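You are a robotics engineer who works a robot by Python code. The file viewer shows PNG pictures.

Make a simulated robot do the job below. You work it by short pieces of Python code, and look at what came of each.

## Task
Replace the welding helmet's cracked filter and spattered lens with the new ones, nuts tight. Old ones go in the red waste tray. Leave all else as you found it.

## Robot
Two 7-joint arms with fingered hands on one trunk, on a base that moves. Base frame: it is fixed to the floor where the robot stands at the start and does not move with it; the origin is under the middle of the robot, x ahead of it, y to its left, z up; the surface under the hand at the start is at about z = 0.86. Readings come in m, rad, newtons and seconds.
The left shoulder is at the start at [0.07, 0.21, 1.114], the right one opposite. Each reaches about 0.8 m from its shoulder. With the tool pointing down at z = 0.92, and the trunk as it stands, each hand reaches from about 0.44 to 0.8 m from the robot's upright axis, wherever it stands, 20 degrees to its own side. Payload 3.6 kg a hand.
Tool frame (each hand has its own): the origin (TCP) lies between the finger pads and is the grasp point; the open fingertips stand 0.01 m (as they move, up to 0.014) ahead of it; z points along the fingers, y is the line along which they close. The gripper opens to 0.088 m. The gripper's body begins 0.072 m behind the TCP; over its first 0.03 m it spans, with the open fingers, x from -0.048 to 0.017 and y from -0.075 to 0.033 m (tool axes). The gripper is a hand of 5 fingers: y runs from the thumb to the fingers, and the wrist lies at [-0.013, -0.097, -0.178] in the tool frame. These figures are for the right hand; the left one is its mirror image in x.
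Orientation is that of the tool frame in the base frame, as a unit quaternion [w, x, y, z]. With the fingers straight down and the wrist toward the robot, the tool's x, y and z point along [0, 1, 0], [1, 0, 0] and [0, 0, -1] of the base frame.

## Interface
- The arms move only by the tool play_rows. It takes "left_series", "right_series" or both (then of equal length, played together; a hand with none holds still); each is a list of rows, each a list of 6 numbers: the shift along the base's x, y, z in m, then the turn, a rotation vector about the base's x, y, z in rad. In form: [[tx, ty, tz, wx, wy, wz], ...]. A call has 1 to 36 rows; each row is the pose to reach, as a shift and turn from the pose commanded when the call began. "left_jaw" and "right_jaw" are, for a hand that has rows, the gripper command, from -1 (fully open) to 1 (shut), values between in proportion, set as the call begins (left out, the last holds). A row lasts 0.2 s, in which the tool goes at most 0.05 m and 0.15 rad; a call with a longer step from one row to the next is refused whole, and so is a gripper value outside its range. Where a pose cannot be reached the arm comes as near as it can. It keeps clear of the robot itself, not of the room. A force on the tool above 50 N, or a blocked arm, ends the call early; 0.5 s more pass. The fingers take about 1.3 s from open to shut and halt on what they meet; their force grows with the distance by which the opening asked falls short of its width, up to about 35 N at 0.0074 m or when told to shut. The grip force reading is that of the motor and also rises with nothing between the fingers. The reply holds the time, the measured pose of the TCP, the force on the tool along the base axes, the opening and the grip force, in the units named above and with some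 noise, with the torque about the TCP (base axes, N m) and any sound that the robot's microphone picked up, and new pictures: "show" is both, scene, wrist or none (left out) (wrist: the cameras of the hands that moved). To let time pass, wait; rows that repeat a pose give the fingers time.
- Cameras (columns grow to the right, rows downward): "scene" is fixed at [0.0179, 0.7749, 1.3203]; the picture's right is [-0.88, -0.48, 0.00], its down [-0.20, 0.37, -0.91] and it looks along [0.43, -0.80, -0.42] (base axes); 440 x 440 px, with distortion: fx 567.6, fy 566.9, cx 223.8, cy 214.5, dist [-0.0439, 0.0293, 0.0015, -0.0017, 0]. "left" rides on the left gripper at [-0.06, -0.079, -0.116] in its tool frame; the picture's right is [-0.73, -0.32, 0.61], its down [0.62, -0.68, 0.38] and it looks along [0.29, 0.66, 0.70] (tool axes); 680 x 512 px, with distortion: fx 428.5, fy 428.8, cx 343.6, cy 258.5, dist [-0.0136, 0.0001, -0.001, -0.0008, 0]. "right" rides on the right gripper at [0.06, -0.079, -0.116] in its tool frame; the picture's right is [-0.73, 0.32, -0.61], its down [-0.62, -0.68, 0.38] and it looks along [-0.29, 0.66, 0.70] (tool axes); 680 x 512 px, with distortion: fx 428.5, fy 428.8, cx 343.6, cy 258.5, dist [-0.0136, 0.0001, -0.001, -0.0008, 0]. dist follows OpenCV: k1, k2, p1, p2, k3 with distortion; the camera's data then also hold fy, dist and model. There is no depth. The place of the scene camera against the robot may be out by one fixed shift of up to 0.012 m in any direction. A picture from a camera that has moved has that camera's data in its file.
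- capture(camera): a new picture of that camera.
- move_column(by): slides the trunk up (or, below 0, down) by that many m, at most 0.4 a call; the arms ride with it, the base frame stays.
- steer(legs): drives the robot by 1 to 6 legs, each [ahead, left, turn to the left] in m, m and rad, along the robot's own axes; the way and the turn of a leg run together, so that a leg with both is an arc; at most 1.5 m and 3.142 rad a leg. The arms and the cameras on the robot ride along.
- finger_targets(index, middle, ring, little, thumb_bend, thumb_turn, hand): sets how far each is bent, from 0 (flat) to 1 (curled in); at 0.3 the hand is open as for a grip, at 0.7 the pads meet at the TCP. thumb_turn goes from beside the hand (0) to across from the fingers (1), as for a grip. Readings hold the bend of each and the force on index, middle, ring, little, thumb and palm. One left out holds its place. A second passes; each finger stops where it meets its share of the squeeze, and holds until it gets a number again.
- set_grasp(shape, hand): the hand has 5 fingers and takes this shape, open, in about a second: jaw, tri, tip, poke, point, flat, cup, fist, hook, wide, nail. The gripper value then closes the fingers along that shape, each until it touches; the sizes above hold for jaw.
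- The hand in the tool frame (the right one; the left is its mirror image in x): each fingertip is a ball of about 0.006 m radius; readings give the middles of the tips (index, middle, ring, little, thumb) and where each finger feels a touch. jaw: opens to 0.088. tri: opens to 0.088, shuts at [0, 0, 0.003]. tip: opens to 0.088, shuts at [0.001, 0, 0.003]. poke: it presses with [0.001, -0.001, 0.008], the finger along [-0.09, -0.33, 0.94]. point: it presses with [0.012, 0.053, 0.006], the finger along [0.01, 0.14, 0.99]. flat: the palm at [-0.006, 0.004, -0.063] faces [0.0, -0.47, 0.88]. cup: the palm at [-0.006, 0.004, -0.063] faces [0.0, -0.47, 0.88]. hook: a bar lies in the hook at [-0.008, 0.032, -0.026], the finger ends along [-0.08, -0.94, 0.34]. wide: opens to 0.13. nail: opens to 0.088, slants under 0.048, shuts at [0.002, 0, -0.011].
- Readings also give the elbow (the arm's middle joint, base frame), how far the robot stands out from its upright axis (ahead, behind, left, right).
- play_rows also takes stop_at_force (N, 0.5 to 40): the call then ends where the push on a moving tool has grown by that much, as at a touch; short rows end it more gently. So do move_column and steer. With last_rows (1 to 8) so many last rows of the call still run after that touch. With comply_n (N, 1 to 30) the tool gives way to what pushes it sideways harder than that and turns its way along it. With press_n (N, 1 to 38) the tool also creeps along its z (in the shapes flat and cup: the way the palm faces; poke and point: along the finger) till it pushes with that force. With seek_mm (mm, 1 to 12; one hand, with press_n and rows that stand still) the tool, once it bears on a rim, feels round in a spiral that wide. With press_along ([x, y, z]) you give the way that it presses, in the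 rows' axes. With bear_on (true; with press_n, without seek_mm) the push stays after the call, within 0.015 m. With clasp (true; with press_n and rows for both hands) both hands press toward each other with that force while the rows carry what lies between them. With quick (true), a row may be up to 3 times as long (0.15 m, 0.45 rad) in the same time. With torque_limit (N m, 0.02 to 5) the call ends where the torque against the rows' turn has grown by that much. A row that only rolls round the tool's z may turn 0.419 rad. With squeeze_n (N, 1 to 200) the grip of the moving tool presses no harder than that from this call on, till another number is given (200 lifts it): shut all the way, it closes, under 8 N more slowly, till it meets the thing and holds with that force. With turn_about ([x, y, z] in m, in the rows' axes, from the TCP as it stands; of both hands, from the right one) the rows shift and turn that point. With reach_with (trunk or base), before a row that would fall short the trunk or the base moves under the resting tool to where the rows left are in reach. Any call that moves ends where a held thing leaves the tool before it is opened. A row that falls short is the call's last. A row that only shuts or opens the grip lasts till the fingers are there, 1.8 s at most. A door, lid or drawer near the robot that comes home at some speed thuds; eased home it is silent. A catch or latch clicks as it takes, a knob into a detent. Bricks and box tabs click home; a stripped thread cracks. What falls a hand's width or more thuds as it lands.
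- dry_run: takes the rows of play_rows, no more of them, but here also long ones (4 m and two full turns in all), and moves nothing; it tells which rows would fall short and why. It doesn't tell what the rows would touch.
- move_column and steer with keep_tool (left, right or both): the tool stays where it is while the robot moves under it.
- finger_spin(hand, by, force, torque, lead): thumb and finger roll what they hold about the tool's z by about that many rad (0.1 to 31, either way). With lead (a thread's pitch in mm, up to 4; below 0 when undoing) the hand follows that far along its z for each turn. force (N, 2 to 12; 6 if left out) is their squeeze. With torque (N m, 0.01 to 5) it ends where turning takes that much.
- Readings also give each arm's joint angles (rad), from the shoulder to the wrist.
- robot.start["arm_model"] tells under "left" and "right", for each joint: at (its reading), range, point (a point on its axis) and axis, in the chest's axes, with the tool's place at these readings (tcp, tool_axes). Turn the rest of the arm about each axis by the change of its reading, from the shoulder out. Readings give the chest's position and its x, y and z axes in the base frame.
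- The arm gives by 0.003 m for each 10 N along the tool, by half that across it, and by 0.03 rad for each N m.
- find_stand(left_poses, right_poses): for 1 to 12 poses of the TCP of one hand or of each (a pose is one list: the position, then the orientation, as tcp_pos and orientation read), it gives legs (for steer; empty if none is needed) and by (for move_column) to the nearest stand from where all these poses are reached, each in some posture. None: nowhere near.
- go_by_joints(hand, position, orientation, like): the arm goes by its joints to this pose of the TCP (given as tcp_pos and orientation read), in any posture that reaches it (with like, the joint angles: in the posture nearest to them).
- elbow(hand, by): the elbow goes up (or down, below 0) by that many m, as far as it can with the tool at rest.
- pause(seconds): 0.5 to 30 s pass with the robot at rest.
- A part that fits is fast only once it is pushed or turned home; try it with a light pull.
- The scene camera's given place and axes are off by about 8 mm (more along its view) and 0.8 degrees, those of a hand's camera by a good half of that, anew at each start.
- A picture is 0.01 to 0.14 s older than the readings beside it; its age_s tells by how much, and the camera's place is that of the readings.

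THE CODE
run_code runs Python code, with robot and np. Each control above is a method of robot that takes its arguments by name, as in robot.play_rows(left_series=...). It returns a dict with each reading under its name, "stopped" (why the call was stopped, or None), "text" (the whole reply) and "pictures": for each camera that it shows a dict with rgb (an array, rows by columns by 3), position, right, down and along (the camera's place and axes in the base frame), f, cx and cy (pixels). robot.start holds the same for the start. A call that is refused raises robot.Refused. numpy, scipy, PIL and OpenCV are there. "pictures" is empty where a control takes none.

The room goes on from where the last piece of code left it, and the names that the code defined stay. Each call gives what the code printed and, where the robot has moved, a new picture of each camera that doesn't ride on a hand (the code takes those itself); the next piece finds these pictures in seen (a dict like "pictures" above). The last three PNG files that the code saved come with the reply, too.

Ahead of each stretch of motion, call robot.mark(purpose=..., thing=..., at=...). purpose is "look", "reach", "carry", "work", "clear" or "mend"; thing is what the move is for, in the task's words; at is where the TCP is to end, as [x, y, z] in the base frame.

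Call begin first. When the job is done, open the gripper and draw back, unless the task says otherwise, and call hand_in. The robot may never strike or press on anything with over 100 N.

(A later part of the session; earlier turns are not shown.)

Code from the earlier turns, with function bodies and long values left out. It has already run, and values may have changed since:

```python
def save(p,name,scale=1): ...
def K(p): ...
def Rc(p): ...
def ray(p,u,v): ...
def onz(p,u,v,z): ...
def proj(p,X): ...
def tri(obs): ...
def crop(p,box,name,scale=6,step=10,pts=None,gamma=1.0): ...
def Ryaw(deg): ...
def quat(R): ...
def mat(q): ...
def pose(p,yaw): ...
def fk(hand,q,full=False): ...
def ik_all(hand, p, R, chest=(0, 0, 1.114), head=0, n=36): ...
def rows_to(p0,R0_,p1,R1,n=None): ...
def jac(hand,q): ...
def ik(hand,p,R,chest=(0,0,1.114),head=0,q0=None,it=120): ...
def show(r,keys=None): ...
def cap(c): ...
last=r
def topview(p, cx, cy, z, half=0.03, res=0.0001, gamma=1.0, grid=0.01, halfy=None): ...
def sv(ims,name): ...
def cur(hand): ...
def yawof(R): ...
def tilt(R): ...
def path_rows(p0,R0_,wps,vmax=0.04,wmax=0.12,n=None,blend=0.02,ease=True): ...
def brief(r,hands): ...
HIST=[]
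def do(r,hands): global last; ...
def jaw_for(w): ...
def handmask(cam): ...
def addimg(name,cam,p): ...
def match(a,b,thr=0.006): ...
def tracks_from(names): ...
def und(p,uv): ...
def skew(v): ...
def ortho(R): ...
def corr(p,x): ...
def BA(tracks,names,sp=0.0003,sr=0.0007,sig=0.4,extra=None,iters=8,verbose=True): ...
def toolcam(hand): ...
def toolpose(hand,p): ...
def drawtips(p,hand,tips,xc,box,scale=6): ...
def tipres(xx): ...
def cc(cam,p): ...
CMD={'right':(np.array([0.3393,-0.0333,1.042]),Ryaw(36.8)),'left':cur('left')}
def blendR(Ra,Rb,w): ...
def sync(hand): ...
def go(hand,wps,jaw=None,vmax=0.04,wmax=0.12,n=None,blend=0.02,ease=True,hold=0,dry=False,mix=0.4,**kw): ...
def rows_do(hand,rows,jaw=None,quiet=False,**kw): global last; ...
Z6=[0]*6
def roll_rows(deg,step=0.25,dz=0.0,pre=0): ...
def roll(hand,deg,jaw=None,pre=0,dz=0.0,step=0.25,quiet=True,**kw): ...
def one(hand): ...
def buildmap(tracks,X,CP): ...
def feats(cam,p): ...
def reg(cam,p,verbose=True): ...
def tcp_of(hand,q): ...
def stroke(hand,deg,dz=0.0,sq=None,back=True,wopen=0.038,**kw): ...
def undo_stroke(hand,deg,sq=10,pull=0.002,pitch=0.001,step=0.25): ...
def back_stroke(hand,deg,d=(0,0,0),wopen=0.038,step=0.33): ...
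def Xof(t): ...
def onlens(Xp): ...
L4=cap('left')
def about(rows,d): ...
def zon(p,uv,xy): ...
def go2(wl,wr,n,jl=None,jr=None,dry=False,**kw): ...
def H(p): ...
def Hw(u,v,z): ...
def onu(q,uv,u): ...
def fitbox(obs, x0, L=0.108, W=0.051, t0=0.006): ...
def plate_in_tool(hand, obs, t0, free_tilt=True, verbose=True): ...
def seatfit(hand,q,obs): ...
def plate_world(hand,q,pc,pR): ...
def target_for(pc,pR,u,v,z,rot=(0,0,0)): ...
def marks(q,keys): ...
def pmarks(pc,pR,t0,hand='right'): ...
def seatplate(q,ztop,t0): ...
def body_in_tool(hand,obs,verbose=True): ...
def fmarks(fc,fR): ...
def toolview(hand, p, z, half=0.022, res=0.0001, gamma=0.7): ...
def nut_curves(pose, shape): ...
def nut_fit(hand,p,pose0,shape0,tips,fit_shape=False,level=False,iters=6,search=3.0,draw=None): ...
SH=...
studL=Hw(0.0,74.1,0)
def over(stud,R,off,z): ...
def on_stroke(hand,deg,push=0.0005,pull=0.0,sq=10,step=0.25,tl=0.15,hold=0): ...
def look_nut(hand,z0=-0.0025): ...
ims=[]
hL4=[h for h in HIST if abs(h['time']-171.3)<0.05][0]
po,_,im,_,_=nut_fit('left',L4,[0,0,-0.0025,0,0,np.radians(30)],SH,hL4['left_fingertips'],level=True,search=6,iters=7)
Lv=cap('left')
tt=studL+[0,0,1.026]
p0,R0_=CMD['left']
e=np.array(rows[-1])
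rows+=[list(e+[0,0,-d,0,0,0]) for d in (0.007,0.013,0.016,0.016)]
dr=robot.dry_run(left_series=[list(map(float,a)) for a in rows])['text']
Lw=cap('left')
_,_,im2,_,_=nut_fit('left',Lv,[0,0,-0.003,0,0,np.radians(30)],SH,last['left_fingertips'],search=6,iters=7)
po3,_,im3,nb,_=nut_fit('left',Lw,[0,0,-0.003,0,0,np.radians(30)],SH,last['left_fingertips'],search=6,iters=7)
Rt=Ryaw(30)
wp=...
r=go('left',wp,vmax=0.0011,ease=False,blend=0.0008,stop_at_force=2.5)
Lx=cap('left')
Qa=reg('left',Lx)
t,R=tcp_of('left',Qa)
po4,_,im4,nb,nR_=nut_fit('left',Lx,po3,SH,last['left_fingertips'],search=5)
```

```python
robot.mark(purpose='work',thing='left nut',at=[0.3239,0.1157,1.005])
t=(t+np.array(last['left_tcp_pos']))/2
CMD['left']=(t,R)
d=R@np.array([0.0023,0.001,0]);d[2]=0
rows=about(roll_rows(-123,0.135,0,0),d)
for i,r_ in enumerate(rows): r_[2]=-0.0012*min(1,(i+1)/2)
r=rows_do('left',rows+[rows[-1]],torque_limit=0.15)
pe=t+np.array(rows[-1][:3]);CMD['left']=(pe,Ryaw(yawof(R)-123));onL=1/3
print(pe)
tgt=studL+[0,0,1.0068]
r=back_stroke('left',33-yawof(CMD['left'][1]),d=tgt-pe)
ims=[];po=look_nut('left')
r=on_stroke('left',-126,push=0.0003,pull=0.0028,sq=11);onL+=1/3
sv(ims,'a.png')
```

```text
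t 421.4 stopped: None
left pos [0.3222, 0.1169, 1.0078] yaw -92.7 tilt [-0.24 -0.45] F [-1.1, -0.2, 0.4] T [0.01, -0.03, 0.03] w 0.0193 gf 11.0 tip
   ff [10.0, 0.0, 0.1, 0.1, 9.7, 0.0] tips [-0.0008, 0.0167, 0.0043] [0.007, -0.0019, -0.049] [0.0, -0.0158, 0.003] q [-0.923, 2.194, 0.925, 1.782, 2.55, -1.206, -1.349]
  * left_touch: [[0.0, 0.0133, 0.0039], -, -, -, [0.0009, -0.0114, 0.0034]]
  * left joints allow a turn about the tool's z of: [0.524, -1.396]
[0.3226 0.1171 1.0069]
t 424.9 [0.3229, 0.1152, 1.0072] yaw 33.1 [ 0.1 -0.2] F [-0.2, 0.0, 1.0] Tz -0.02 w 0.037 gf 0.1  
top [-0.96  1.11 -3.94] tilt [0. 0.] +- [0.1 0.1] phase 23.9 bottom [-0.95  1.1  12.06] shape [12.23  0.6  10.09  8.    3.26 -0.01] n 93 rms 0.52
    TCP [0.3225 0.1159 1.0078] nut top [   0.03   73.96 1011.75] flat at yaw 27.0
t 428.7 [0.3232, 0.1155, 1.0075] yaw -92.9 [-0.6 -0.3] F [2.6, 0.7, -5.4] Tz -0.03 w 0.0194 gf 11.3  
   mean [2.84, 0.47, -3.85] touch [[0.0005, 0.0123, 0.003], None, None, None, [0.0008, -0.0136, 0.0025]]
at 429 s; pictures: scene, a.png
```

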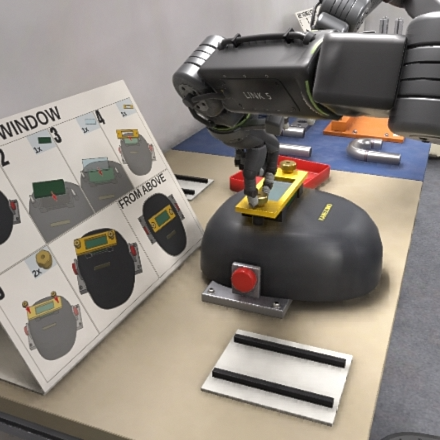

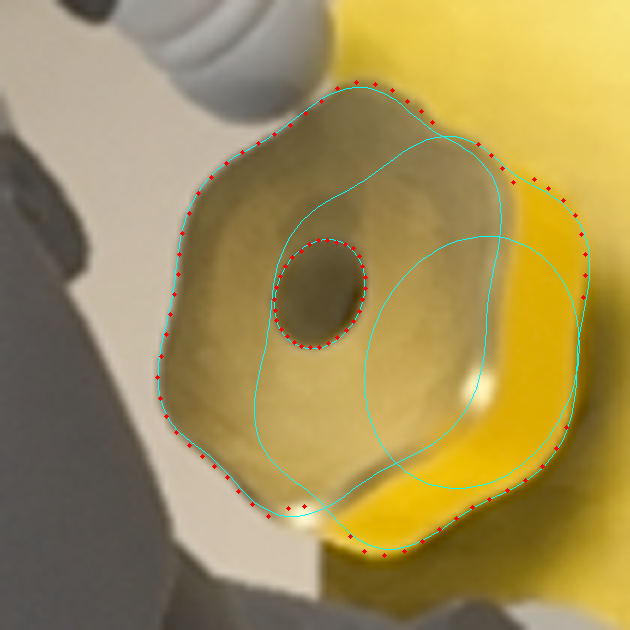

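```python
ims=[];d=(0.0011,0,-0.0024)
for i in range(5):
    r=back_stroke('left',33-yawof(CMD['left'][1]),d=d)
    if r['stopped']: break
    po=look_nut('left')
    r=on_stroke('left',-126,push=0.0,tl=0.12);onL+=1/3
    if r['stopped']: break
    d=(0,0,0)
print(onL);sv(ims[-3:],'a.png')
```

```text
t 433.1 [0.3241, 0.1148, 1.0059] yaw 33.0 [ 0.2 -0.3] F [-0.1, 0.2, -0.3] Tz -0.01 w 0.0374 gf 0.0  
top [-0.68 -0.43 -5.09] tilt [0. 0.] +- [0.1 0.1] phase 13.2 bottom [-0.68 -0.44 10.91] shape [12.23  0.6  10.09  8.    3.26 -0.01] n 94 rms 0.51
    TCP [0.326  0.1168 1.0072] nut top [   2.16   74.03 1012.24] flat at yaw 16.2
t 436.8 [0.3244, 0.1146, 1.0056] yaw -93.0 [-0.5 -0.3] F [-0.6, -0.6, -0.5] Tz 0.03 w 0.0183 gf 9.9  
   mean None touch [[-0.0016, 0.0122, 0.0037], None, None, None, [-0.0013, -0.0142, 0.0024]]
t 440.1 [0.3241, 0.1156, 1.0061] yaw 32.9 [ 0.4 -0.2] F [0.9, -0.7, -0.4] Tz 0.01 w 0.0384 gf 0.1  
top [-0.15  0.4  -4.93] tilt [0. 0.] +- [0.1 0.1] phase 10.4 bottom [-0.15  0.39 11.07] shape [12.23  0.6  10.09  8.    3.26 -0.01] n 94 rms 0.45
    TCP [0.3249 0.1162 1.0059] nut top [   1.48   74.45 1010.83] flat at yaw 13.4
t 443.9 [0.3239, 0.1167, 1.0054] yaw -93.0 [-0.5 -0.8] F [1.1, 2.6, 0.2] Tz 0.06 w 0.02 gf 10.2  
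   mean None touch [[-0.001, 0.0134, 0.0031], None, None, None, [-0.0009, -0.0117, 0.0037]]
t 447.2 [0.3242, 0.1153, 1.0076] yaw 33.1 [ 0.3 -0.3] F [0.6, -0.8, 0.1] Tz 0.01 w 0.0385 gf 0.1  
top [-0.75  0.14 -4.55] tilt [0. 0.] +- [0.1 0.1] phase 8.7 bottom [-0.75  0.13 11.45] shape [12.23  0.6  10.09  8.    3.26 -0.01] n 93 rms 0.46
    TCP [0.3236 0.1155 1.0061] nut top [   0.14   73.21 1010.65] flat at yaw 11.8
t 450.9 [0.3244, 0.1163, 1.0055] yaw -93.2 [-0.5 -0.3] F [-0.2, -0.1, 0.5] Tz 0.01 w 0.0223 gf 10.4  
   mean None touch [[-0.0011, 0.0116, 0.0028], None, None, None, [-0.0013, -0.0132, 0.0022]]
t 454.5 [0.3242, 0.1162, 1.0059] yaw 33.2 [ 0.2 -0.3] F [-0.2, 0.4, -0.3] Tz -0.01 w 0.0379 gf 0.1  
top [-0.74 -0.25 -4.36] tilt [0. 0.] +- [0.1 0.1] phase 6.0 bottom [-0.74 -0.26 11.64] shape [12.23  0.6  10.09  8.    3.26 -0.01] n 90 rms 0.50
    TCP [0.3244 0.1167 1.0066] nut top [   0.73   74.13 1010.99] flat at yaw 9.3
t 458.1 [0.3235, 0.116, 1.0043] yaw -93.3 [-0.4 -0.6] F [2.2, 0.8, 0.8] Tz 0.06 w 0.0219 gf 9.9  
   mean None touch [[-0.0008, 0.0125, 0.0033], None, None, None, [-0.0005, -0.0129, 0.0025]]
t 461.6 [0.3235, 0.1145, 1.0046] yaw 33.2 [ 0.4 -0.1] F [-0.1, 1.1, -0.3] Tz -0.04 w 0.0379 gf 0.1  
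top [-0.19  0.26 -5.6 ] tilt [0. 0.] +- [0.1 0.1] phase 5.9 bottom [-0.19  0.25 10.4 ] shape [12.23  0.6  10.09  8.    3.26 -0.01] n 93 rms 0.50
    TCP [0.3248 0.115  1.0044] nut top [   1.12   73.1  1010.01] flat at yaw 9.1
t 465.2 [0.3239, 0.1146, 1.0044] yaw -92.6 [-0.5 -0.4] F [-1.3, 0.4, 1.0] Tz 0.06 w 0.019 gf 4.6  
   mean None touch [[-0.0002, 0.0125, 0.0045], None, None, None, [-0.0015, -0.0155, 0.0029]]
2.333333333333333
at 465 s; pictures: scene, a.png
```

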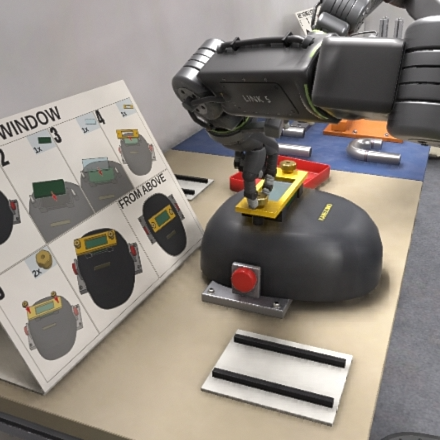

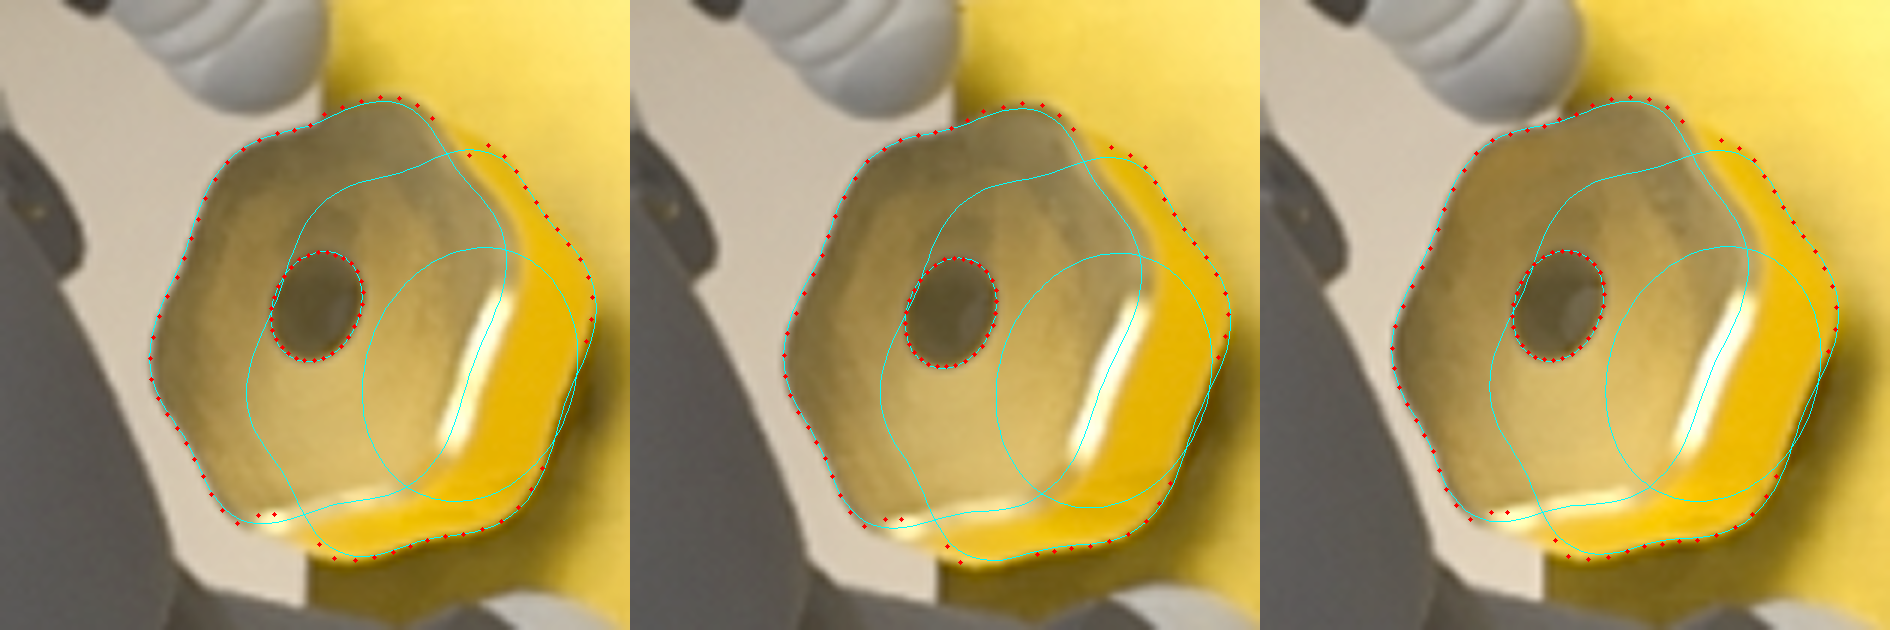

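```python
def find_nut(hand,p,tips,z0=-0.003,level=True):
    best=None
    import io,contextlib
    for ph in (0,20,40):
        with contextlib.redirect_stdout(io.StringIO()) as so:
            o=nut_fit(hand,p,[0,0,z0,0,0,np.radians(ph)],SH,tips,level=level,search=6,iters=7)
        rms=float(so.getvalue().split('rms')[-1])
        if best is None or rms<best[0]: best=(rms,o,so.getvalue())
    print(best[2].strip());po=best[1][0];t,R=toolpose(hand,p)
    flat=(yawof(R)+np.degrees(po[5])-30)%60
    print('    TCP',t,'nut top',H(t+R@po[:3]),'flats at %.1f mod 60'%flat)
    return po,flat,best[1][2]
p=cap('left');po,flat,im=find_nut('left',p,last['left_fingertips']);sv([im],'a.png');save(p,'b.png',1.4)
```

```text
top [-0.25 -1.29 -4.15] tilt [-0. -0.] +- [0.1 0.1] phase 12.7 bottom [-0.25 -1.28 11.85] shape [12.23  0.6  10.09  8.    3.26 -0.01] n 69 rms 0.58
    TCP [0.3248 0.1145 1.0041] nut top [   0.8    74.   1008.19] flats at 10.0 mod 60
at 465 s; pictures: a.png, b.png
```

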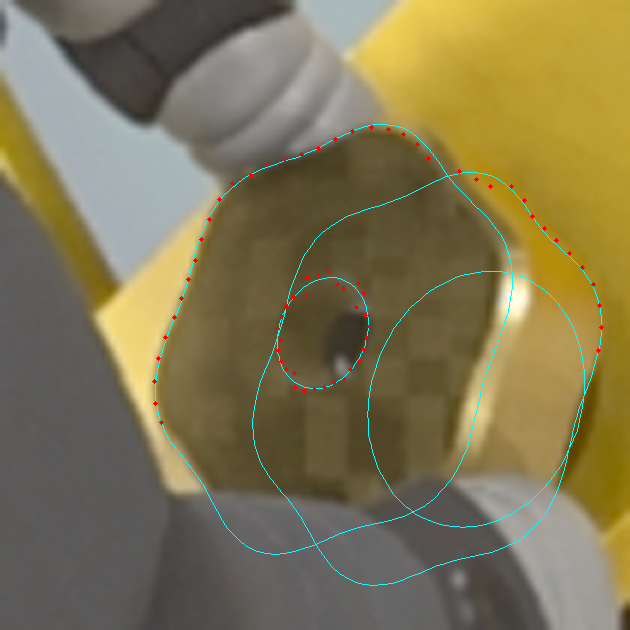

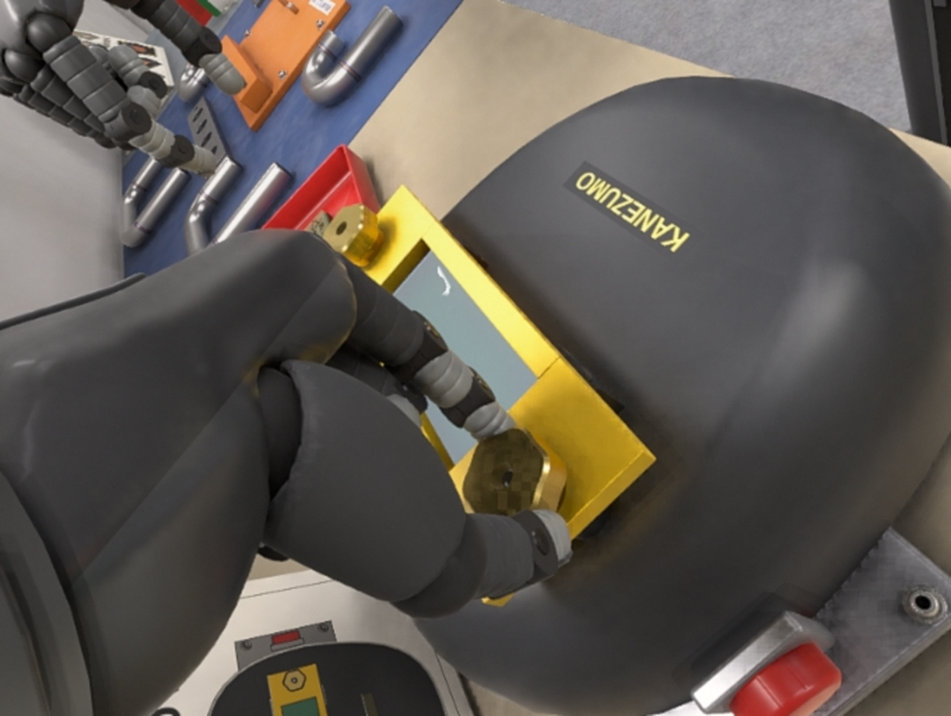

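```python
r=back_stroke('left',10-yawof(CMD['left'][1]),d=(0,0,0.0003))
p=cap('left');po,flat,im=find_nut('left',p,last['left_fingertips'])
r=on_stroke('left',-100,push=0,sq=14,step=0.14,tl=0.12,hold=1)
p=cap('left');po,flat,im2=find_nut('left',p,last['left_fingertips'])
sv([im,im2],'a.png')
```

```text
t 468.4 [0.3229, 0.1139, 1.0056] yaw 10.2 [ 0.  -0.2] F [0.3, 0.2, -0.1] Tz 0.0 w 0.0362 gf 0.0  
top [ 1.42 -0.36 -3.67] tilt [-0.  0.] +- [0.1 0.1] phase 28.3 bottom [ 1.42 -0.36 12.33] shape [12.23  0.6  10.09  8.    3.26 -0.01] n 87 rms 0.46
    TCP [0.324  0.1154 1.0054] nut top [  -0.36   75.09 1009.06] flats at 8.5 mod 60
t 472.4 [0.3229, 0.1139, 1.0047] yaw -89.7 [-0.5 -0.3] F [-4.0, 0.1, 0.1] Tz 0.06 w 0.0177 gf 13.9  
   mean None touch [[-0.0012, 0.0119, 0.0046], None, None, None, [-0.0014, -0.0134, 0.0021]]
top [ 1.06 -0.51 -3.02] tilt [ 0. -0.] +- [0.1 0.1] phase 33.8 bottom [ 1.06 -0.5  12.98] shape [12.23  0.6  10.09  8.    3.26 -0.01] n 65 rms 0.58
    TCP [0.3226 0.1158 1.0048] nut top [  -0.11   74.62 1007.8 ] flats at 34.2 mod 60
at 472 s; pictures: scene, a.png
```

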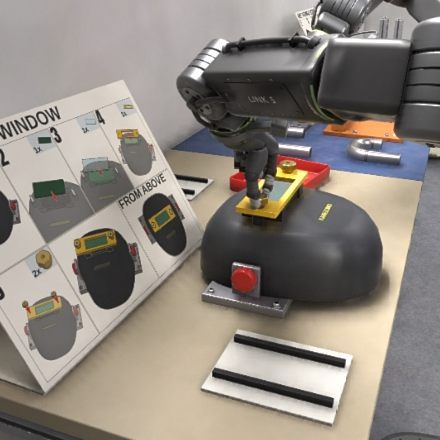

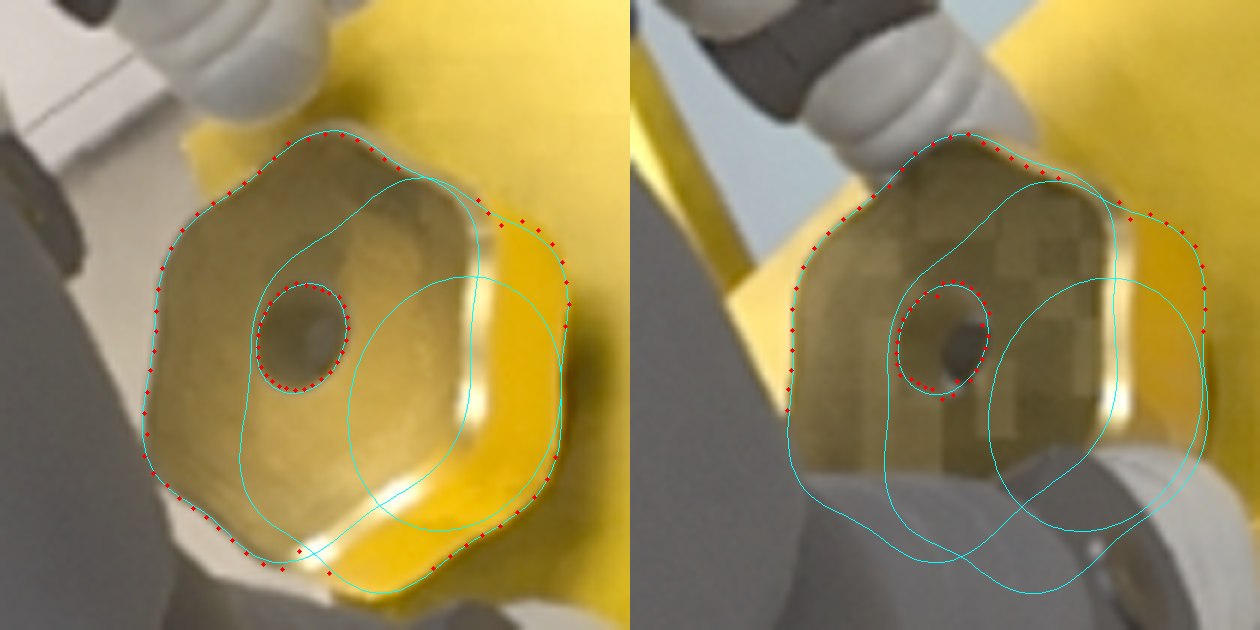

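```python
import inspect
for r in HIST[-16:]:
    R=mat(r['left_orientation'])
    print(r['time'],r['left_tcp_pos'],'yaw %.1f'%yawof(R),r['left_force'],r['left_wrist_torque'],r['left_gripper_width'],r['left_gripper_force'],r['stopped'], r['left_fingertips'][0], r['left_fingertips'][4])
p=cap('left');save(p,'l.png',1.3)
```

```text
417.4 [0.3256, 0.113, 1.009] yaw 30.0 [0.6, 0.6, 0.0] [0.01, 0.02, -0.03] 0.0213 10.7 stopped in row 20 (left hand): the force on the tool changed by as much as was asked; the commanded pose now lies on the row's line, as far along as the tool got [0.0002, 0.0177, 0.0025] [-0.0007, -0.0163, 0.0029]
421.4 [0.3222, 0.1169, 1.0078] yaw -92.7 [-1.1, -0.2, 0.4] [0.01, -0.03, 0.03] 0.0193 11.0 None [-0.0008, 0.0167, 0.0043] [0.0, -0.0158, 0.003]
424.9 [0.3229, 0.1152, 1.0072] yaw 33.1 [-0.2, 0.0, 1.0] [-0.01, -0.02, -0.02] 0.037 0.1 None [0.0, 0.0249, 0.0032] [-0.0002, -0.0261, 0.0029]
428.7 [0.3232, 0.1155, 1.0075] yaw -92.9 [2.6, 0.7, -5.4] [0.05, -0.01, -0.03] 0.0194 11.3 None [0.0009, 0.0165, 0.003] [0.0013, -0.0164, 0.0009]
433.1 [0.3241, 0.1148, 1.0059] yaw 33.0 [-0.1, 0.2, -0.3] [0.0, -0.02, -0.01] 0.0374 0.0 None [-0.0002, 0.0248, 0.0038] [0.0002, -0.0262, 0.0015]
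436.8 [0.3244, 0.1146, 1.0056] yaw -93.0 [-0.6, -0.6, -0.5] [0.0, 0.02, 0.03] 0.0183 9.9 None [0.0002, 0.0146, 0.0038] [-0.0006, -0.0184, 0.0016]
440.1 [0.3241, 0.1156, 1.0061] yaw 32.9 [0.9, -0.7, -0.4] [0.0, 0.01, 0.01] 0.0384 0.1 None [0.0006, 0.0253, 0.0031] [-0.0007, -0.0258, 0.0032]
443.9 [0.3239, 0.1167, 1.0054] yaw -93.0 [1.1, 2.6, 0.2] [0.01, 0.01, 0.06] 0.02 10.2 None [-0.001, 0.0155, 0.0024] [-0.0002, -0.0155, 0.0034]
447.2 [0.3242, 0.1153, 1.0076] yaw 33.1 [0.6, -0.8, 0.1] [-0.01, 0.01, 0.01] 0.0385 0.1 None [-0.0002, 0.0256, 0.0033] [0.0003, -0.0244, 0.0018]
450.9 [0.3244, 0.1163, 1.0055] yaw -93.2 [-0.2, -0.1, 0.5] [-0.01, -0.02, 0.01] 0.0223 10.4 None [-0.0011, 0.0157, 0.0022] [-0.0007, -0.0175, 0.0015]
454.5 [0.3242, 0.1162, 1.0059] yaw 33.2 [-0.2, 0.4, -0.3] [0.03, 0.0, -0.01] 0.0379 0.1 None [0.0001, 0.025, 0.0033] [-0.0015, -0.0247, 0.0015]
458.1 [0.3235, 0.116, 1.0043] yaw -93.3 [2.2, 0.8, 0.8] [0.02, 0.0, 0.06] 0.0219 9.9 None [-0.0007, 0.0153, 0.0029] [-0.0005, -0.0168, 0.0025]
461.6 [0.3235, 0.1145, 1.0046] yaw 33.2 [-0.1, 1.1, -0.3] [0.0, 0.01, -0.04] 0.0379 0.1 None [0.0006, 0.025, 0.003] [0.0001, -0.0256, 0.0017]
465.2 [0.3239, 0.1146, 1.0044] yaw -92.6 [-1.3, 0.4, 1.0] [0.01, 0.04, 0.06] 0.019 4.6 None [-0.0009, 0.0152, 0.0035] [-0.0011, -0.0173, 0.0017]
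468.4 [0.3229, 0.1139, 1.0056] yaw 10.2 [0.3, 0.2, -0.1] [0.01, -0.03, 0.0] 0.0362 0.0 None [0.0006, 0.0251, 0.0044] [-0.0009, -0.0256, 0.003]
472.4 [0.3229, 0.1139, 1.0047] yaw -89.7 [-4.0, 0.1, 0.1] [0.01, 0.0, 0.06] 0.0177 13.9 None [-0.0025, 0.0135, 0.0042] [-0.0024, -0.017, 0.0019]
at 472 s; pictures: l.png
```

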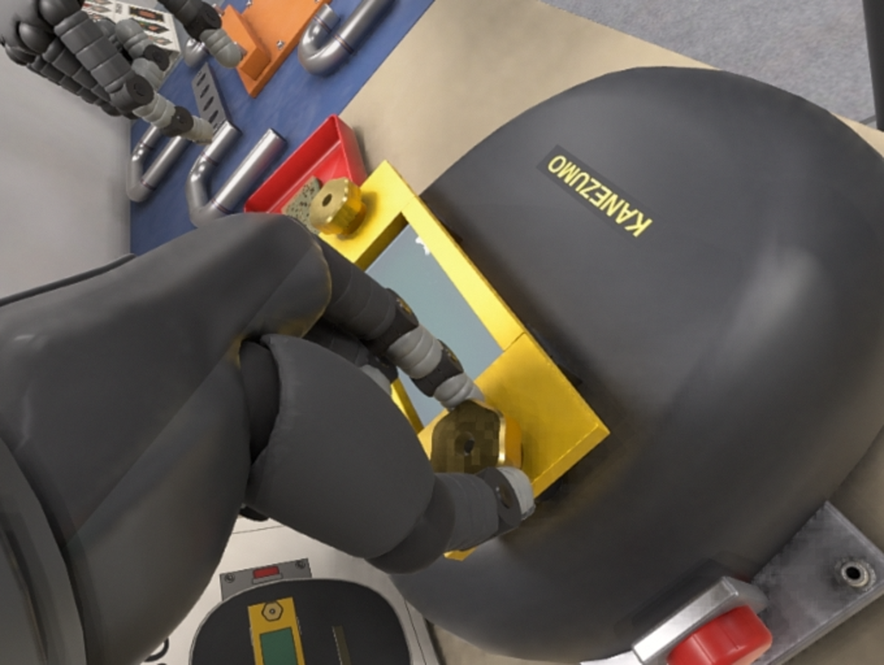

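```python
robot.mark(purpose='work',thing='left nut',at=[0.3238,0.1155,1.005])
back_stroke('left',123.5,d=(0.0007,0.0013,0.0005))
p=cap('left');po,flat,im=find_nut('left',p,last['left_fingertips']);print(po);sv([im],'n.png')
```

```text
t 476.1 [0.3244, 0.1158, 1.0058] yaw 33.5 [ 0.6 -0.2] F [-0.7, 0.5, 0.7] Tz 0.0 w 0.0372 gf 0.0  
top [-0.83 -1.15 -3.89] tilt [-0.  0.] +- [0.1 0.1] phase 28.3 bottom [-0.84 -1.15 12.11] shape [12.23  0.6  10.09  8.    3.26 -0.01] n 89 rms 0.53
    TCP [0.3246 0.117  1.0055] nut top [   0.17   73.9  1009.42] flats at 32.0 mod 60
[-0.0008 -0.0011 -0.0039 -0.0001  0.0003  0.4946]
at 476 s; pictures: scene, n.png
```

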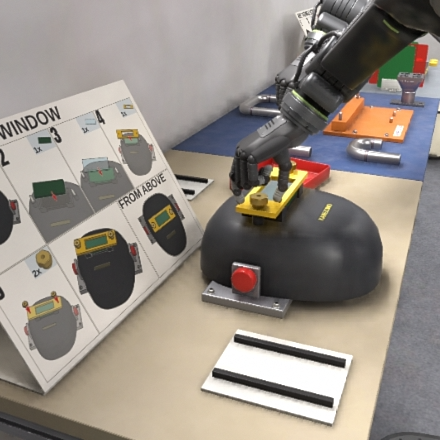

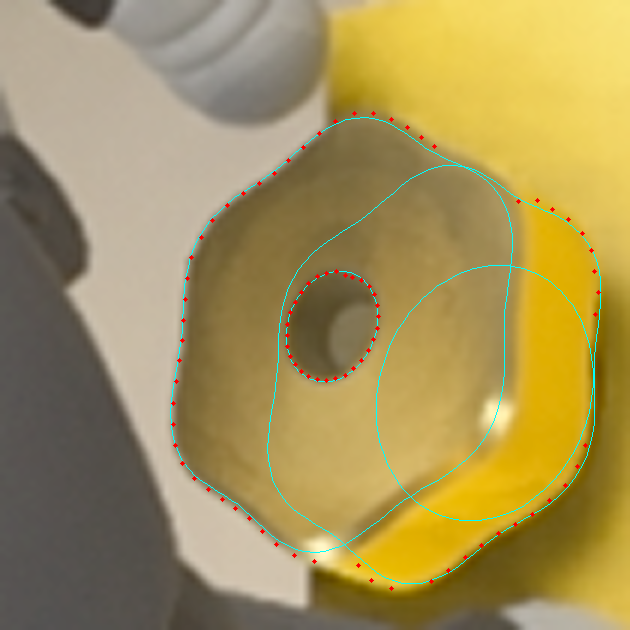

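```python
r=on_stroke('left',-123,push=0.0005,sq=16,step=0.16,tl=0.2)
print(r['text'].split('left_shape')[0]); print(r['left_fingertips'])
```

```text
t 480.7 [0.3247, 0.1153, 1.0056] yaw -89.1 [-0.1 -0.3] F [1.6, -2.3, 0.1] Tz 0.13 w 0.0176 gf 16.2  
   mean None touch [[0.0012, 0.0121, 0.004], None, None, None, [-0.0006, -0.0122, 0.0026]]
time: 480.7
left_tcp_pos: [0.3247, 0.1153, 1.0056]
left_orientation: [0.003, 1.0, 0.008, -0.001]
left_force: [1.6, -2.3, 0.1]
left_wrist_torque: [-0.05, -0.01, 0.13]
left_gripper_width: 0.0176
left_gripper_force: 16.2

[[0.0001, 0.0147, 0.0047], [0.0076, -0.0022, -0.0494], [0.0199, -0.0033, -0.0542], [0.031, -0.0041, -0.0598], [-0.0006, -0.0179, 0.0018]]
at 481 s; pictures: scene
```

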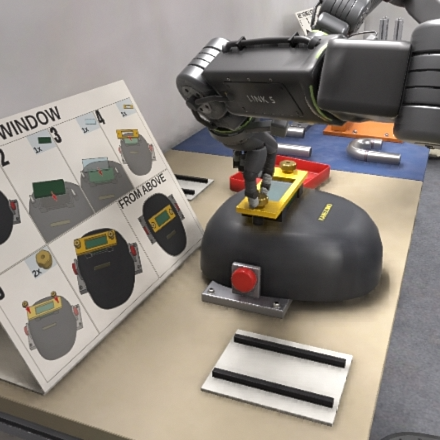

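```python
p=cap('left');po,flat,im=find_nut('left',p,last['left_fingertips']);print(po);sv([im],'n.png');save(p,'l.png',1.3)
```

```text
top [-0.77 -0.57 -2.41] tilt [-0. -0.] +- [0.1 0.1] phase -17.2 bottom [-0.77 -0.57 13.59] shape [12.23  0.6  10.09  8.    3.26 -0.01] n 74 rms 0.57
    TCP [0.3247 0.1151 1.0059] nut top [   0.1    73.93 1008.27] flats at 43.6 mod 60
[-0.0008 -0.0006 -0.0024 -0.0002 -0.     -0.3007]
at 481 s; pictures: n.png, l.png
```

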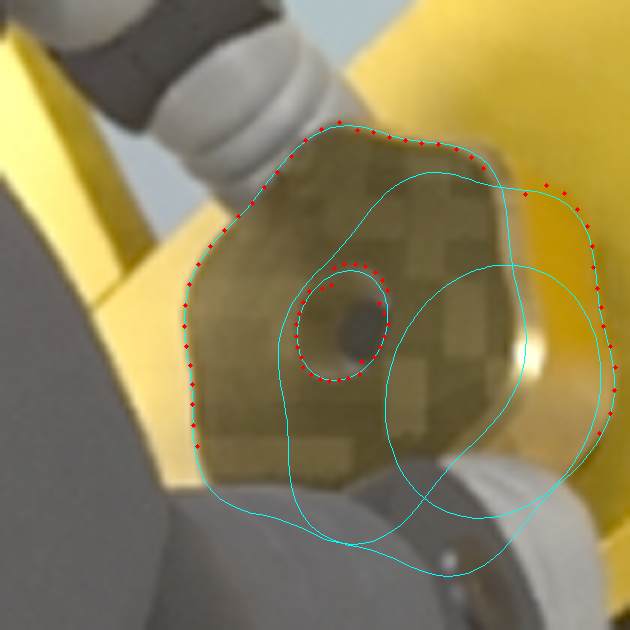

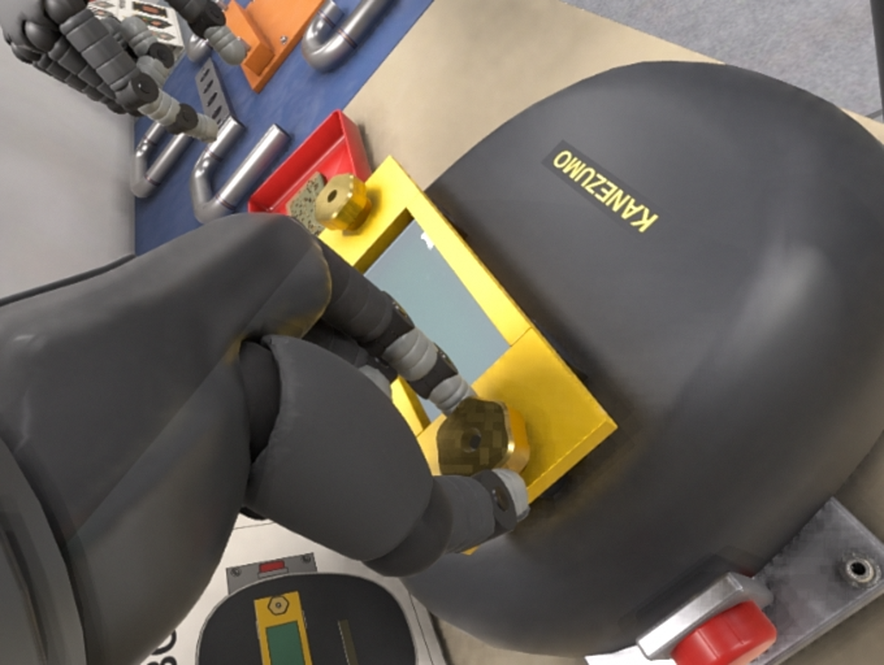

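```python
for r in HIST:
    try:
        if r['time']<190:
            s=''
            for h in ('left','right'):
                if r[h+'_gripper_force']>2:
                    s+=' %s yaw %.0f z %.4f Tz %.2f w %.4f gf %.1f'%(h,yawof(mat(r[h+'_orientation'])),r[h+'_tcp_pos'][2],r[h+'_wrist_torque'][2],r[h+'_gripper_width'],r[h+'_gripper_force'])
            if s or r['stopped']: print(r['time'],s,(r['stopped'] or '')[:150])
    except Exception as e: print('err',e)
```

```text
95.3  right yaw 94 z 1.0066 Tz -0.03 w 0.0002 gf 7.3 the grip shut on nothing
101.7  right yaw 0 z 1.0041 Tz 0.00 w 0.0201 gf 13.7 
103.3  right yaw 30 z 1.0054 Tz -0.08 w 0.0197 gf 14.4 
105.5  right yaw 120 z 1.0066 Tz -0.02 w 0.0192 gf 13.6 
113.0  right yaw 120 z 1.0062 Tz -0.02 w 0.0158 gf 9.8 
119.8  right yaw 120 z 1.0066 Tz -0.02 w 0.0208 gf 9.4 
126.8  right yaw 120 z 1.0065 Tz -0.04 w 0.0193 gf 10.0 
134.4  right yaw 152 z 1.0076 Tz -0.02 w 0.0212 gf 10.4 
143.0  right yaw 152 z 1.0080 Tz -0.03 w 0.0192 gf 10.0 
151.8  right yaw 152 z 1.0105 Tz 0.00 w 0.0227 gf 9.7 
153.4  right yaw 152 z 1.0292 Tz -0.01 w 0.0228 gf 10.3 
157.5  right yaw 32 z 0.8903 Tz 0.02 w 0.0224 gf 9.7 
160.2  right yaw 32 z 0.8754 Tz 0.01 w 0.0224 gf 9.6 stopped in row 11 (right hand): the force on the tool changed by as much as was asked; the commanded pose now lies on the row's line, as far along as 
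173.9  left yaw -75 z 1.0047 Tz -0.01 w 0.0195 gf 13.9 
176.6  left yaw 37 z 1.0063 Tz -0.04 w 0.0209 gf 10.2 
183.7  left yaw 37 z 1.0076 Tz -0.03 w 0.0202 gf 9.7
at 481 s; pictures: none, as the robot has not moved
```

```python
back_stroke('left',72.5,d=(0.0,0.0,-0.0003))
p=cap('left');po,flat,im=find_nut('left',p,last['left_fingertips']);print(po);sv([im],'n.png')
```

```text
t 483.9 [0.3246, 0.1172, 1.0047] yaw -16.8 [ 0.3 -0.4] F [0.3, -0.4, -1.2] Tz 0.0 w 0.0396 gf 0.1  
top [-0.28 -1.38 -3.29] tilt [-0. -0.] +- [0.1 0.1] phase 32.9 bottom [-0.28 -1.38 12.71] shape [12.23  0.6  10.09  8.    3.26 -0.01] n 88 rms 0.52
    TCP [0.325  0.1175 1.0047] nut top [  -0.04   75.94 1007.99] flats at 46.1 mod 60
[-0.0003 -0.0014 -0.0033 -0.0002 -0.      0.5737]
at 484 s; pictures: scene, n.png
```

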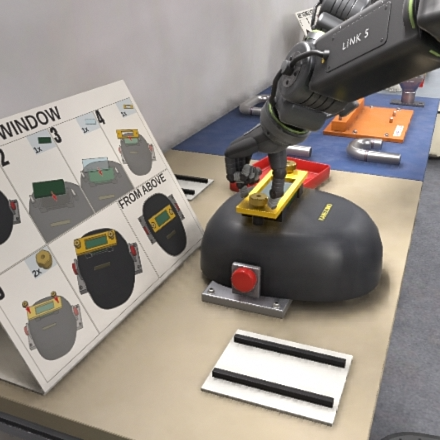

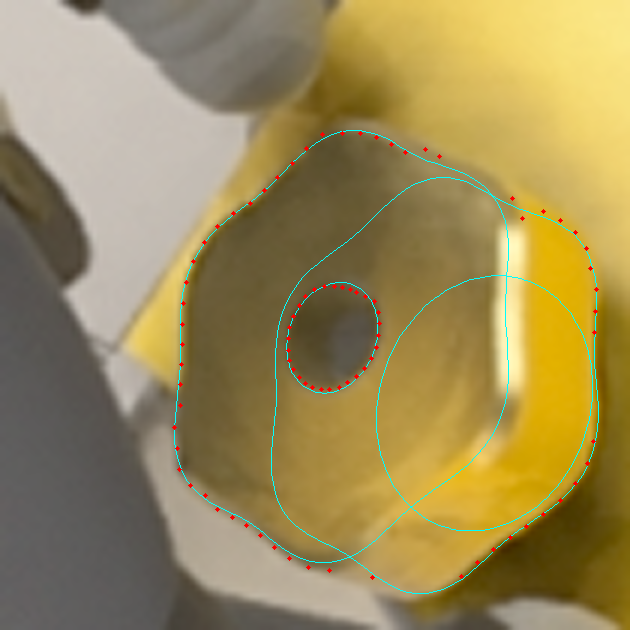

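```python
r=on_stroke('left',-60,push=0.0003,sq=24,step=0.08,tl=0.27)
print(r['text'].split('left_shape')[0]); print(r['left_fingertips'])
p=cap('left');po,flat,im=find_nut('left',p,last['left_fingertips']);print(po);sv([im],'n.png')
```

```text
t 488.4 [0.325, 0.1165, 1.0027] yaw -76.6 [-0.4 -0.2] F [0.0, -0.6, 1.5] Tz 0.25 w 0.0189 gf 23.4  
   mean None touch [[0.0004, 0.0126, 0.003], None, None, None, [-0.0031, -0.0128, 0.0016]]
time: 488.4
left_tcp_pos: [0.325, 0.1165, 1.0027]
left_orientation: [0.001, 0.993, 0.117, -0.004]
left_force: [0.0, -0.6, 1.5]
left_wrist_torque: [-0.04, 0.0, 0.25]
left_gripper_width: 0.0189
left_gripper_force: 23.4

[[-0.0001, 0.0153, 0.0032], [0.0066, -0.0018, -0.0489], [0.0208, -0.0039, -0.0549], [0.0307, -0.0042, -0.0589], [-0.0031, -0.0161, 0.0015]]
top [-0.83 -0.25 -3.86] tilt [-0. -0.] +- [0.1 0.1] phase -5.6 bottom [-0.83 -0.25 12.14] shape [12.23  0.6  10.09  8.    3.26 -0.01] n 70 rms 0.55
    TCP [0.3239 0.1161 1.0041] nut top [  -0.76   74.54 1007.99] flats at 8.0 mod 60
[-0.0008 -0.0002 -0.0039 -0.     -0.     -0.0978]
at 488 s; pictures: scene, n.png
```

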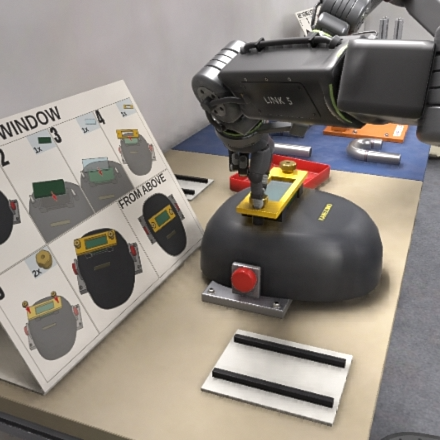

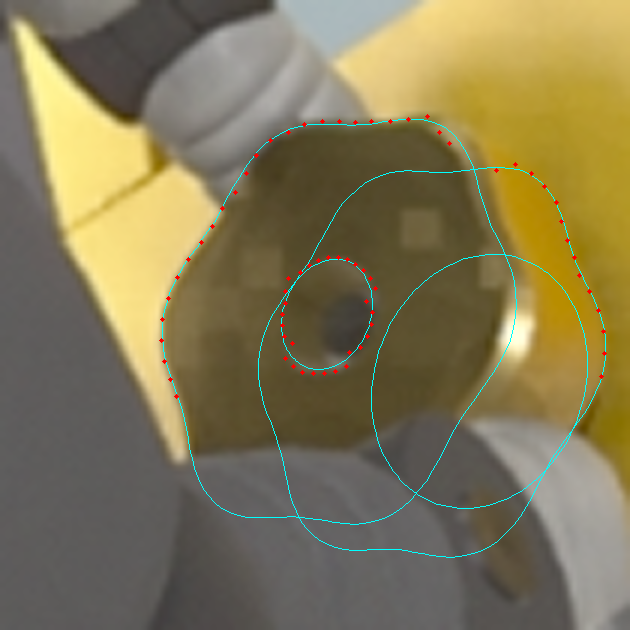

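```python
p0,R0=CMD['left'];print(p0,yawof(R0))
go('left',[(p0+[0,0,0.045],Ryaw(-68)),((0.31,0.25,1.07),Ryaw(-30))],dry=True)
print(robot.dry_run(right_series=path_rows(*CMD['right'],[((0.3407,-0.0312,1.035),Ryaw(101.4+0)),((0.3407,-0.0312,1.0055),Ryaw(101.4))],0.04,0.12,None,0.02,True))['text'])
for r in HIST:
    if 280<r['time']<400 and r['right_tcp_pos'][2]<1.02 and r['right_tcp_pos'][1]>-0.05:
        print(r['time'],r['right_tcp_pos'],'yaw %.1f'%yawof(mat(r['right_orientation'])),r['right_force'],r['right_wrist_torque'][2],r['right_gripper_width'],r['right_gripper_force'])
```

```text
[0.3256 0.1171 1.0037] -76.99999999999999
9 every row is in reach
left fingertips at the last pose, as now bent (base frame): [[0.323, 0.242, 1.067], [0.311, 0.257, 1.119], [0.317, 0.27, 1.125], [0.321, 0.279, 1.129], [0.294, 0.255, 1.068]]
every row is in reach
right fingertips at the last pose, as now bent (base frame): [[0.336, -0.006, 1.002], [0.349, -0.033, 1.045], [0.363, -0.033, 1.051], [0.372, -0.031, 1.057], [0.347, -0.058, 1.003]]
299.0 [0.3328, 0.0443, 1.0021] yaw 6.3 [0.7, 0.4, -0.7] -0.02 0.045 12.3
300.2 [0.3382, 0.0449, 0.9932] yaw 6.3 [-1.4, -0.2, -1.5] 0.0 0.0447 11.7
301.5 [0.3374, 0.0432, 0.9927] yaw 6.7 [-0.4, 1.0, 0.2] 0.01 0.0445 12.4
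304.5 [0.3352, 0.0444, 0.9803] yaw 6.6 [1.8, 1.0, 0.5] -0.05 0.0447 11.8
306.2 [0.3354, 0.0428, 0.9786] yaw 6.6 [0.1, 0.0, -0.3] 0.0 0.0682 0.1
323.3 [0.3338, 0.0423, 1.0073] yaw 6.5 [0.3, -0.1, -0.1] 0.01 0.0455 7.1
324.3 [0.3343, 0.0422, 1.0071] yaw 6.6 [0.7, 0.0, -0.9] 0.01 0.0459 7.6
326.4 [0.3365, 0.0435, 0.9916] yaw 7.2 [0.3, 0.2, -0.4] 0.01 0.0452 7.2
329.1 [0.3344, 0.042, 0.9856] yaw 6.5 [-0.3, 0.7, 0.6] -0.02 0.0452 7.0
330.7 [0.3346, 0.042, 0.9854] yaw 6.5 [-0.6, 0.6, 0.1] 0.0 0.0684 0.0
364.7 [0.3395, -0.0295, 1.008] yaw 31.7 [-1.5, -1.1, 0.6] 0.02 0.0197 10.5
367.2 [0.3432, -0.0279, 1.0068] yaw -28.4 [-0.8, 0.3, 1.9] 0.02 0.0199 11.4
371.3 [0.3406, -0.0311, 1.0067] yaw 154.7 [-0.9, 0.8, -0.1] -0.01 0.038 0.0
375.8 [0.3408, -0.0311, 1.0078] yaw -27.3 [2.9, 0.0, -3.8] 0.01 0.0196 10.8
379.6 [0.3413, -0.03, 1.0069] yaw 156.3 [0.0, -0.4, 0.7] 0.0 0.0379 0.0
384.1 [0.3416, -0.0302, 1.0065] yaw -30.2 [2.2, -1.3, -0.2] 0.02 0.0212 10.3
388.1 [0.3412, -0.0308, 1.0056] yaw 156.1 [0.5, 0.3, -0.3] 0.02 0.0382 0.0
392.7 [0.3415, -0.0314, 1.0056] yaw -30.2 [2.9, -1.3, 0.2] 0.01 0.0207 9.6
396.7 [0.3417, -0.0318, 1.0053] yaw 155.9 [0.4, 0.2, -0.2] 0.0 0.0388 0.1
at 488 s; pictures: scene
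```

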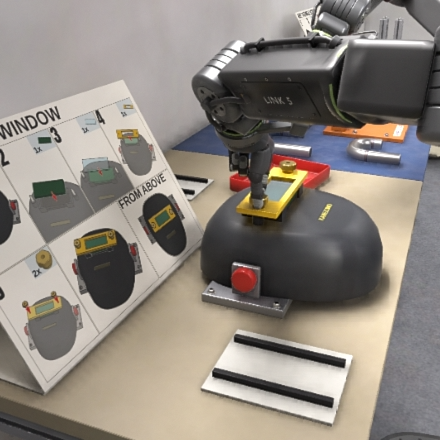

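```python
robot.mark(purpose='clear',thing='left nut',at=[0.31,0.25,1.07])
r=rows_do('left',[Z6],jaw=jaw_for(0.04),quiet=True);one('left')
p=cap('left');po,flat,im=find_nut('left',p,last['left_fingertips']);sv([im],'n.png')
p0,R0=CMD['left']
if last['left_gripper_width']>0.034:
    go('left',[(p0+[0,0,0.045],Ryaw(-72)),((0.31,0.25,1.07),Ryaw(-30))])
    p=cap('left');save(p,'l.png',1.3)
```

```text
t 490.3 [0.3249, 0.1169, 1.0028] yaw -76.7 [-0.5 -0.3] F [-0.1, -0.4, -0.3] Tz 0.0 w 0.0397 gf 0.0  
top [-0.79 -0.07 -3.76] tilt [0. 0.] +- [0.1 0.1] phase -7.3 bottom [-0.79 -0.07 12.24] shape [12.23  0.6  10.09  8.    3.26 -0.01] n 94 rms 0.62
    TCP [0.3255 0.1165 1.0046] nut top [   0.99   74.63 1008.33] flats at 6.0 mod 60
t 492.6 stopped: None
left pos [0.3089, 0.2491, 1.0684] yaw -29.8 tilt [ 0.09 -0.61] F [-0.6, -0.3, 0.2] T [-0.03, -0.02, -0.03] w 0.0397 gf 0.1 tip
   ff [0.1, 0.0, 0.1, 0.0, 0.0, 0.0] tips [-0.0005, 0.026, 0.0045] [0.0085, -0.0037, -0.04] [0.0003, -0.0273, 0.0018] q [-0.452, 1.805, 0.709, 1.874, 2.061, -1.117, -0.339]
  * left joints allow a turn about the tool's z of: [0.873, -2.094]
at 493 s; pictures: scene, n.png, l.png
```

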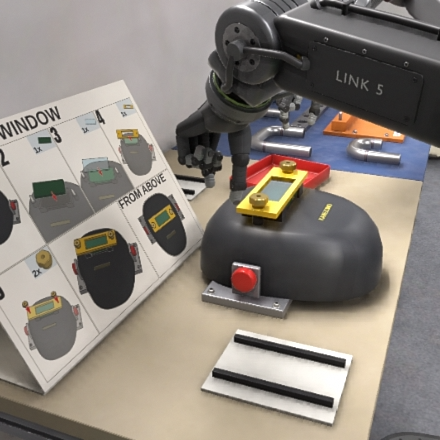

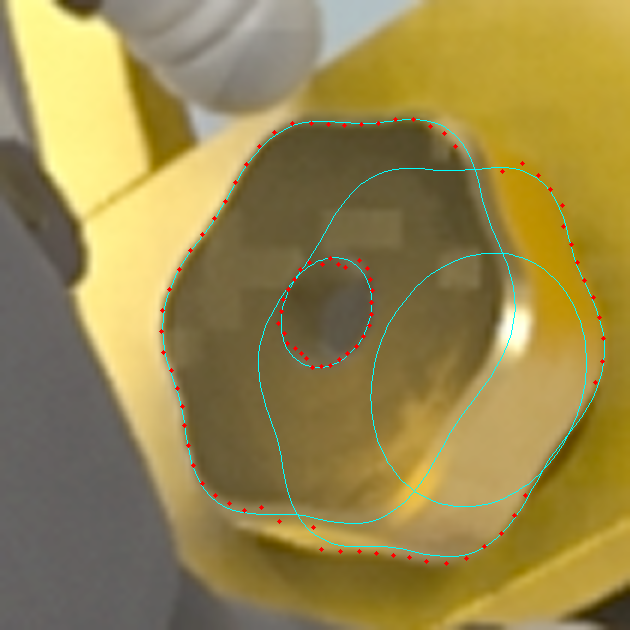

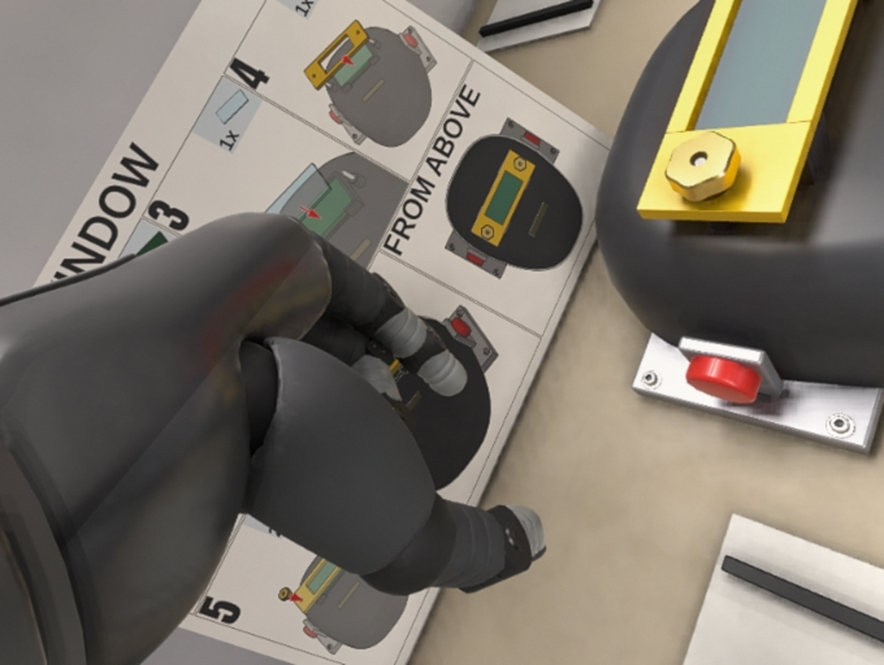

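```python
robot.mark(purpose='reach',thing='right nut',at=[0.3412,-0.0312,1.005])
wps=[((0.3412,-0.0312,1.04),Ryaw(150)),((0.3412,-0.0312,1.02),Ryaw(156))]
go('right',wps,dry=True)
go('right',wps,jaw=jaw_for(0.039),wmax=0.14)
p=cap('right');po,flat,im=find_nut('right',p,last['right_fingertips'],z0=0.0115);print(po);sv([im],'n.png');save(p,'r.png',1.3)
```

```text
16 every row is in reach
right fingertips at the last pose, as now bent (base frame): [[0.318, -0.021, 1.017], [0.347, -0.026, 1.06], [0.356, -0.015, 1.066], [0.359, -0.007, 1.072], [0.366, -0.043, 1.018]]
t 496.0 stopped: None
right pos [0.3432, -0.0319, 1.0185] yaw 155.8 tilt [-0.22  0.13] F [0.2, -0.3, -0.6] T [-0.05, 0.03, -0.02] w 0.0394 gf 0.0 tip
   ff [0.0, 0.1, 0.1, 0.1, 0.0, 0.1] tips [0.0, 0.0261, 0.0027] [-0.0079, -0.0031, -0.0404] [-0.0005, -0.0265, 0.0013] q [1.829, 0.267, -1.686, 1.442, 2.457, -1.407, -1.375]
  * right joints allow a turn about the tool's z of: [1.92, -0.175]
top [-0.62  0.27 10.86] tilt [-0.  0.] +- [0.1 0.1] phase -25.2 bottom [-0.62  0.27 26.86] shape [12.23  0.6  10.09  8.    3.26 -0.01] n 91 rms 0.48
    TCP [ 0.3407 -0.0322  1.0195] nut top [  -0.13  -74.13 1008.69] flats at 40.6 mod 60
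[-0.0006  0.0003  0.0109 -0.0003  0.0001 -0.4398]
at 496 s; pictures: scene, n.png, r.png
```

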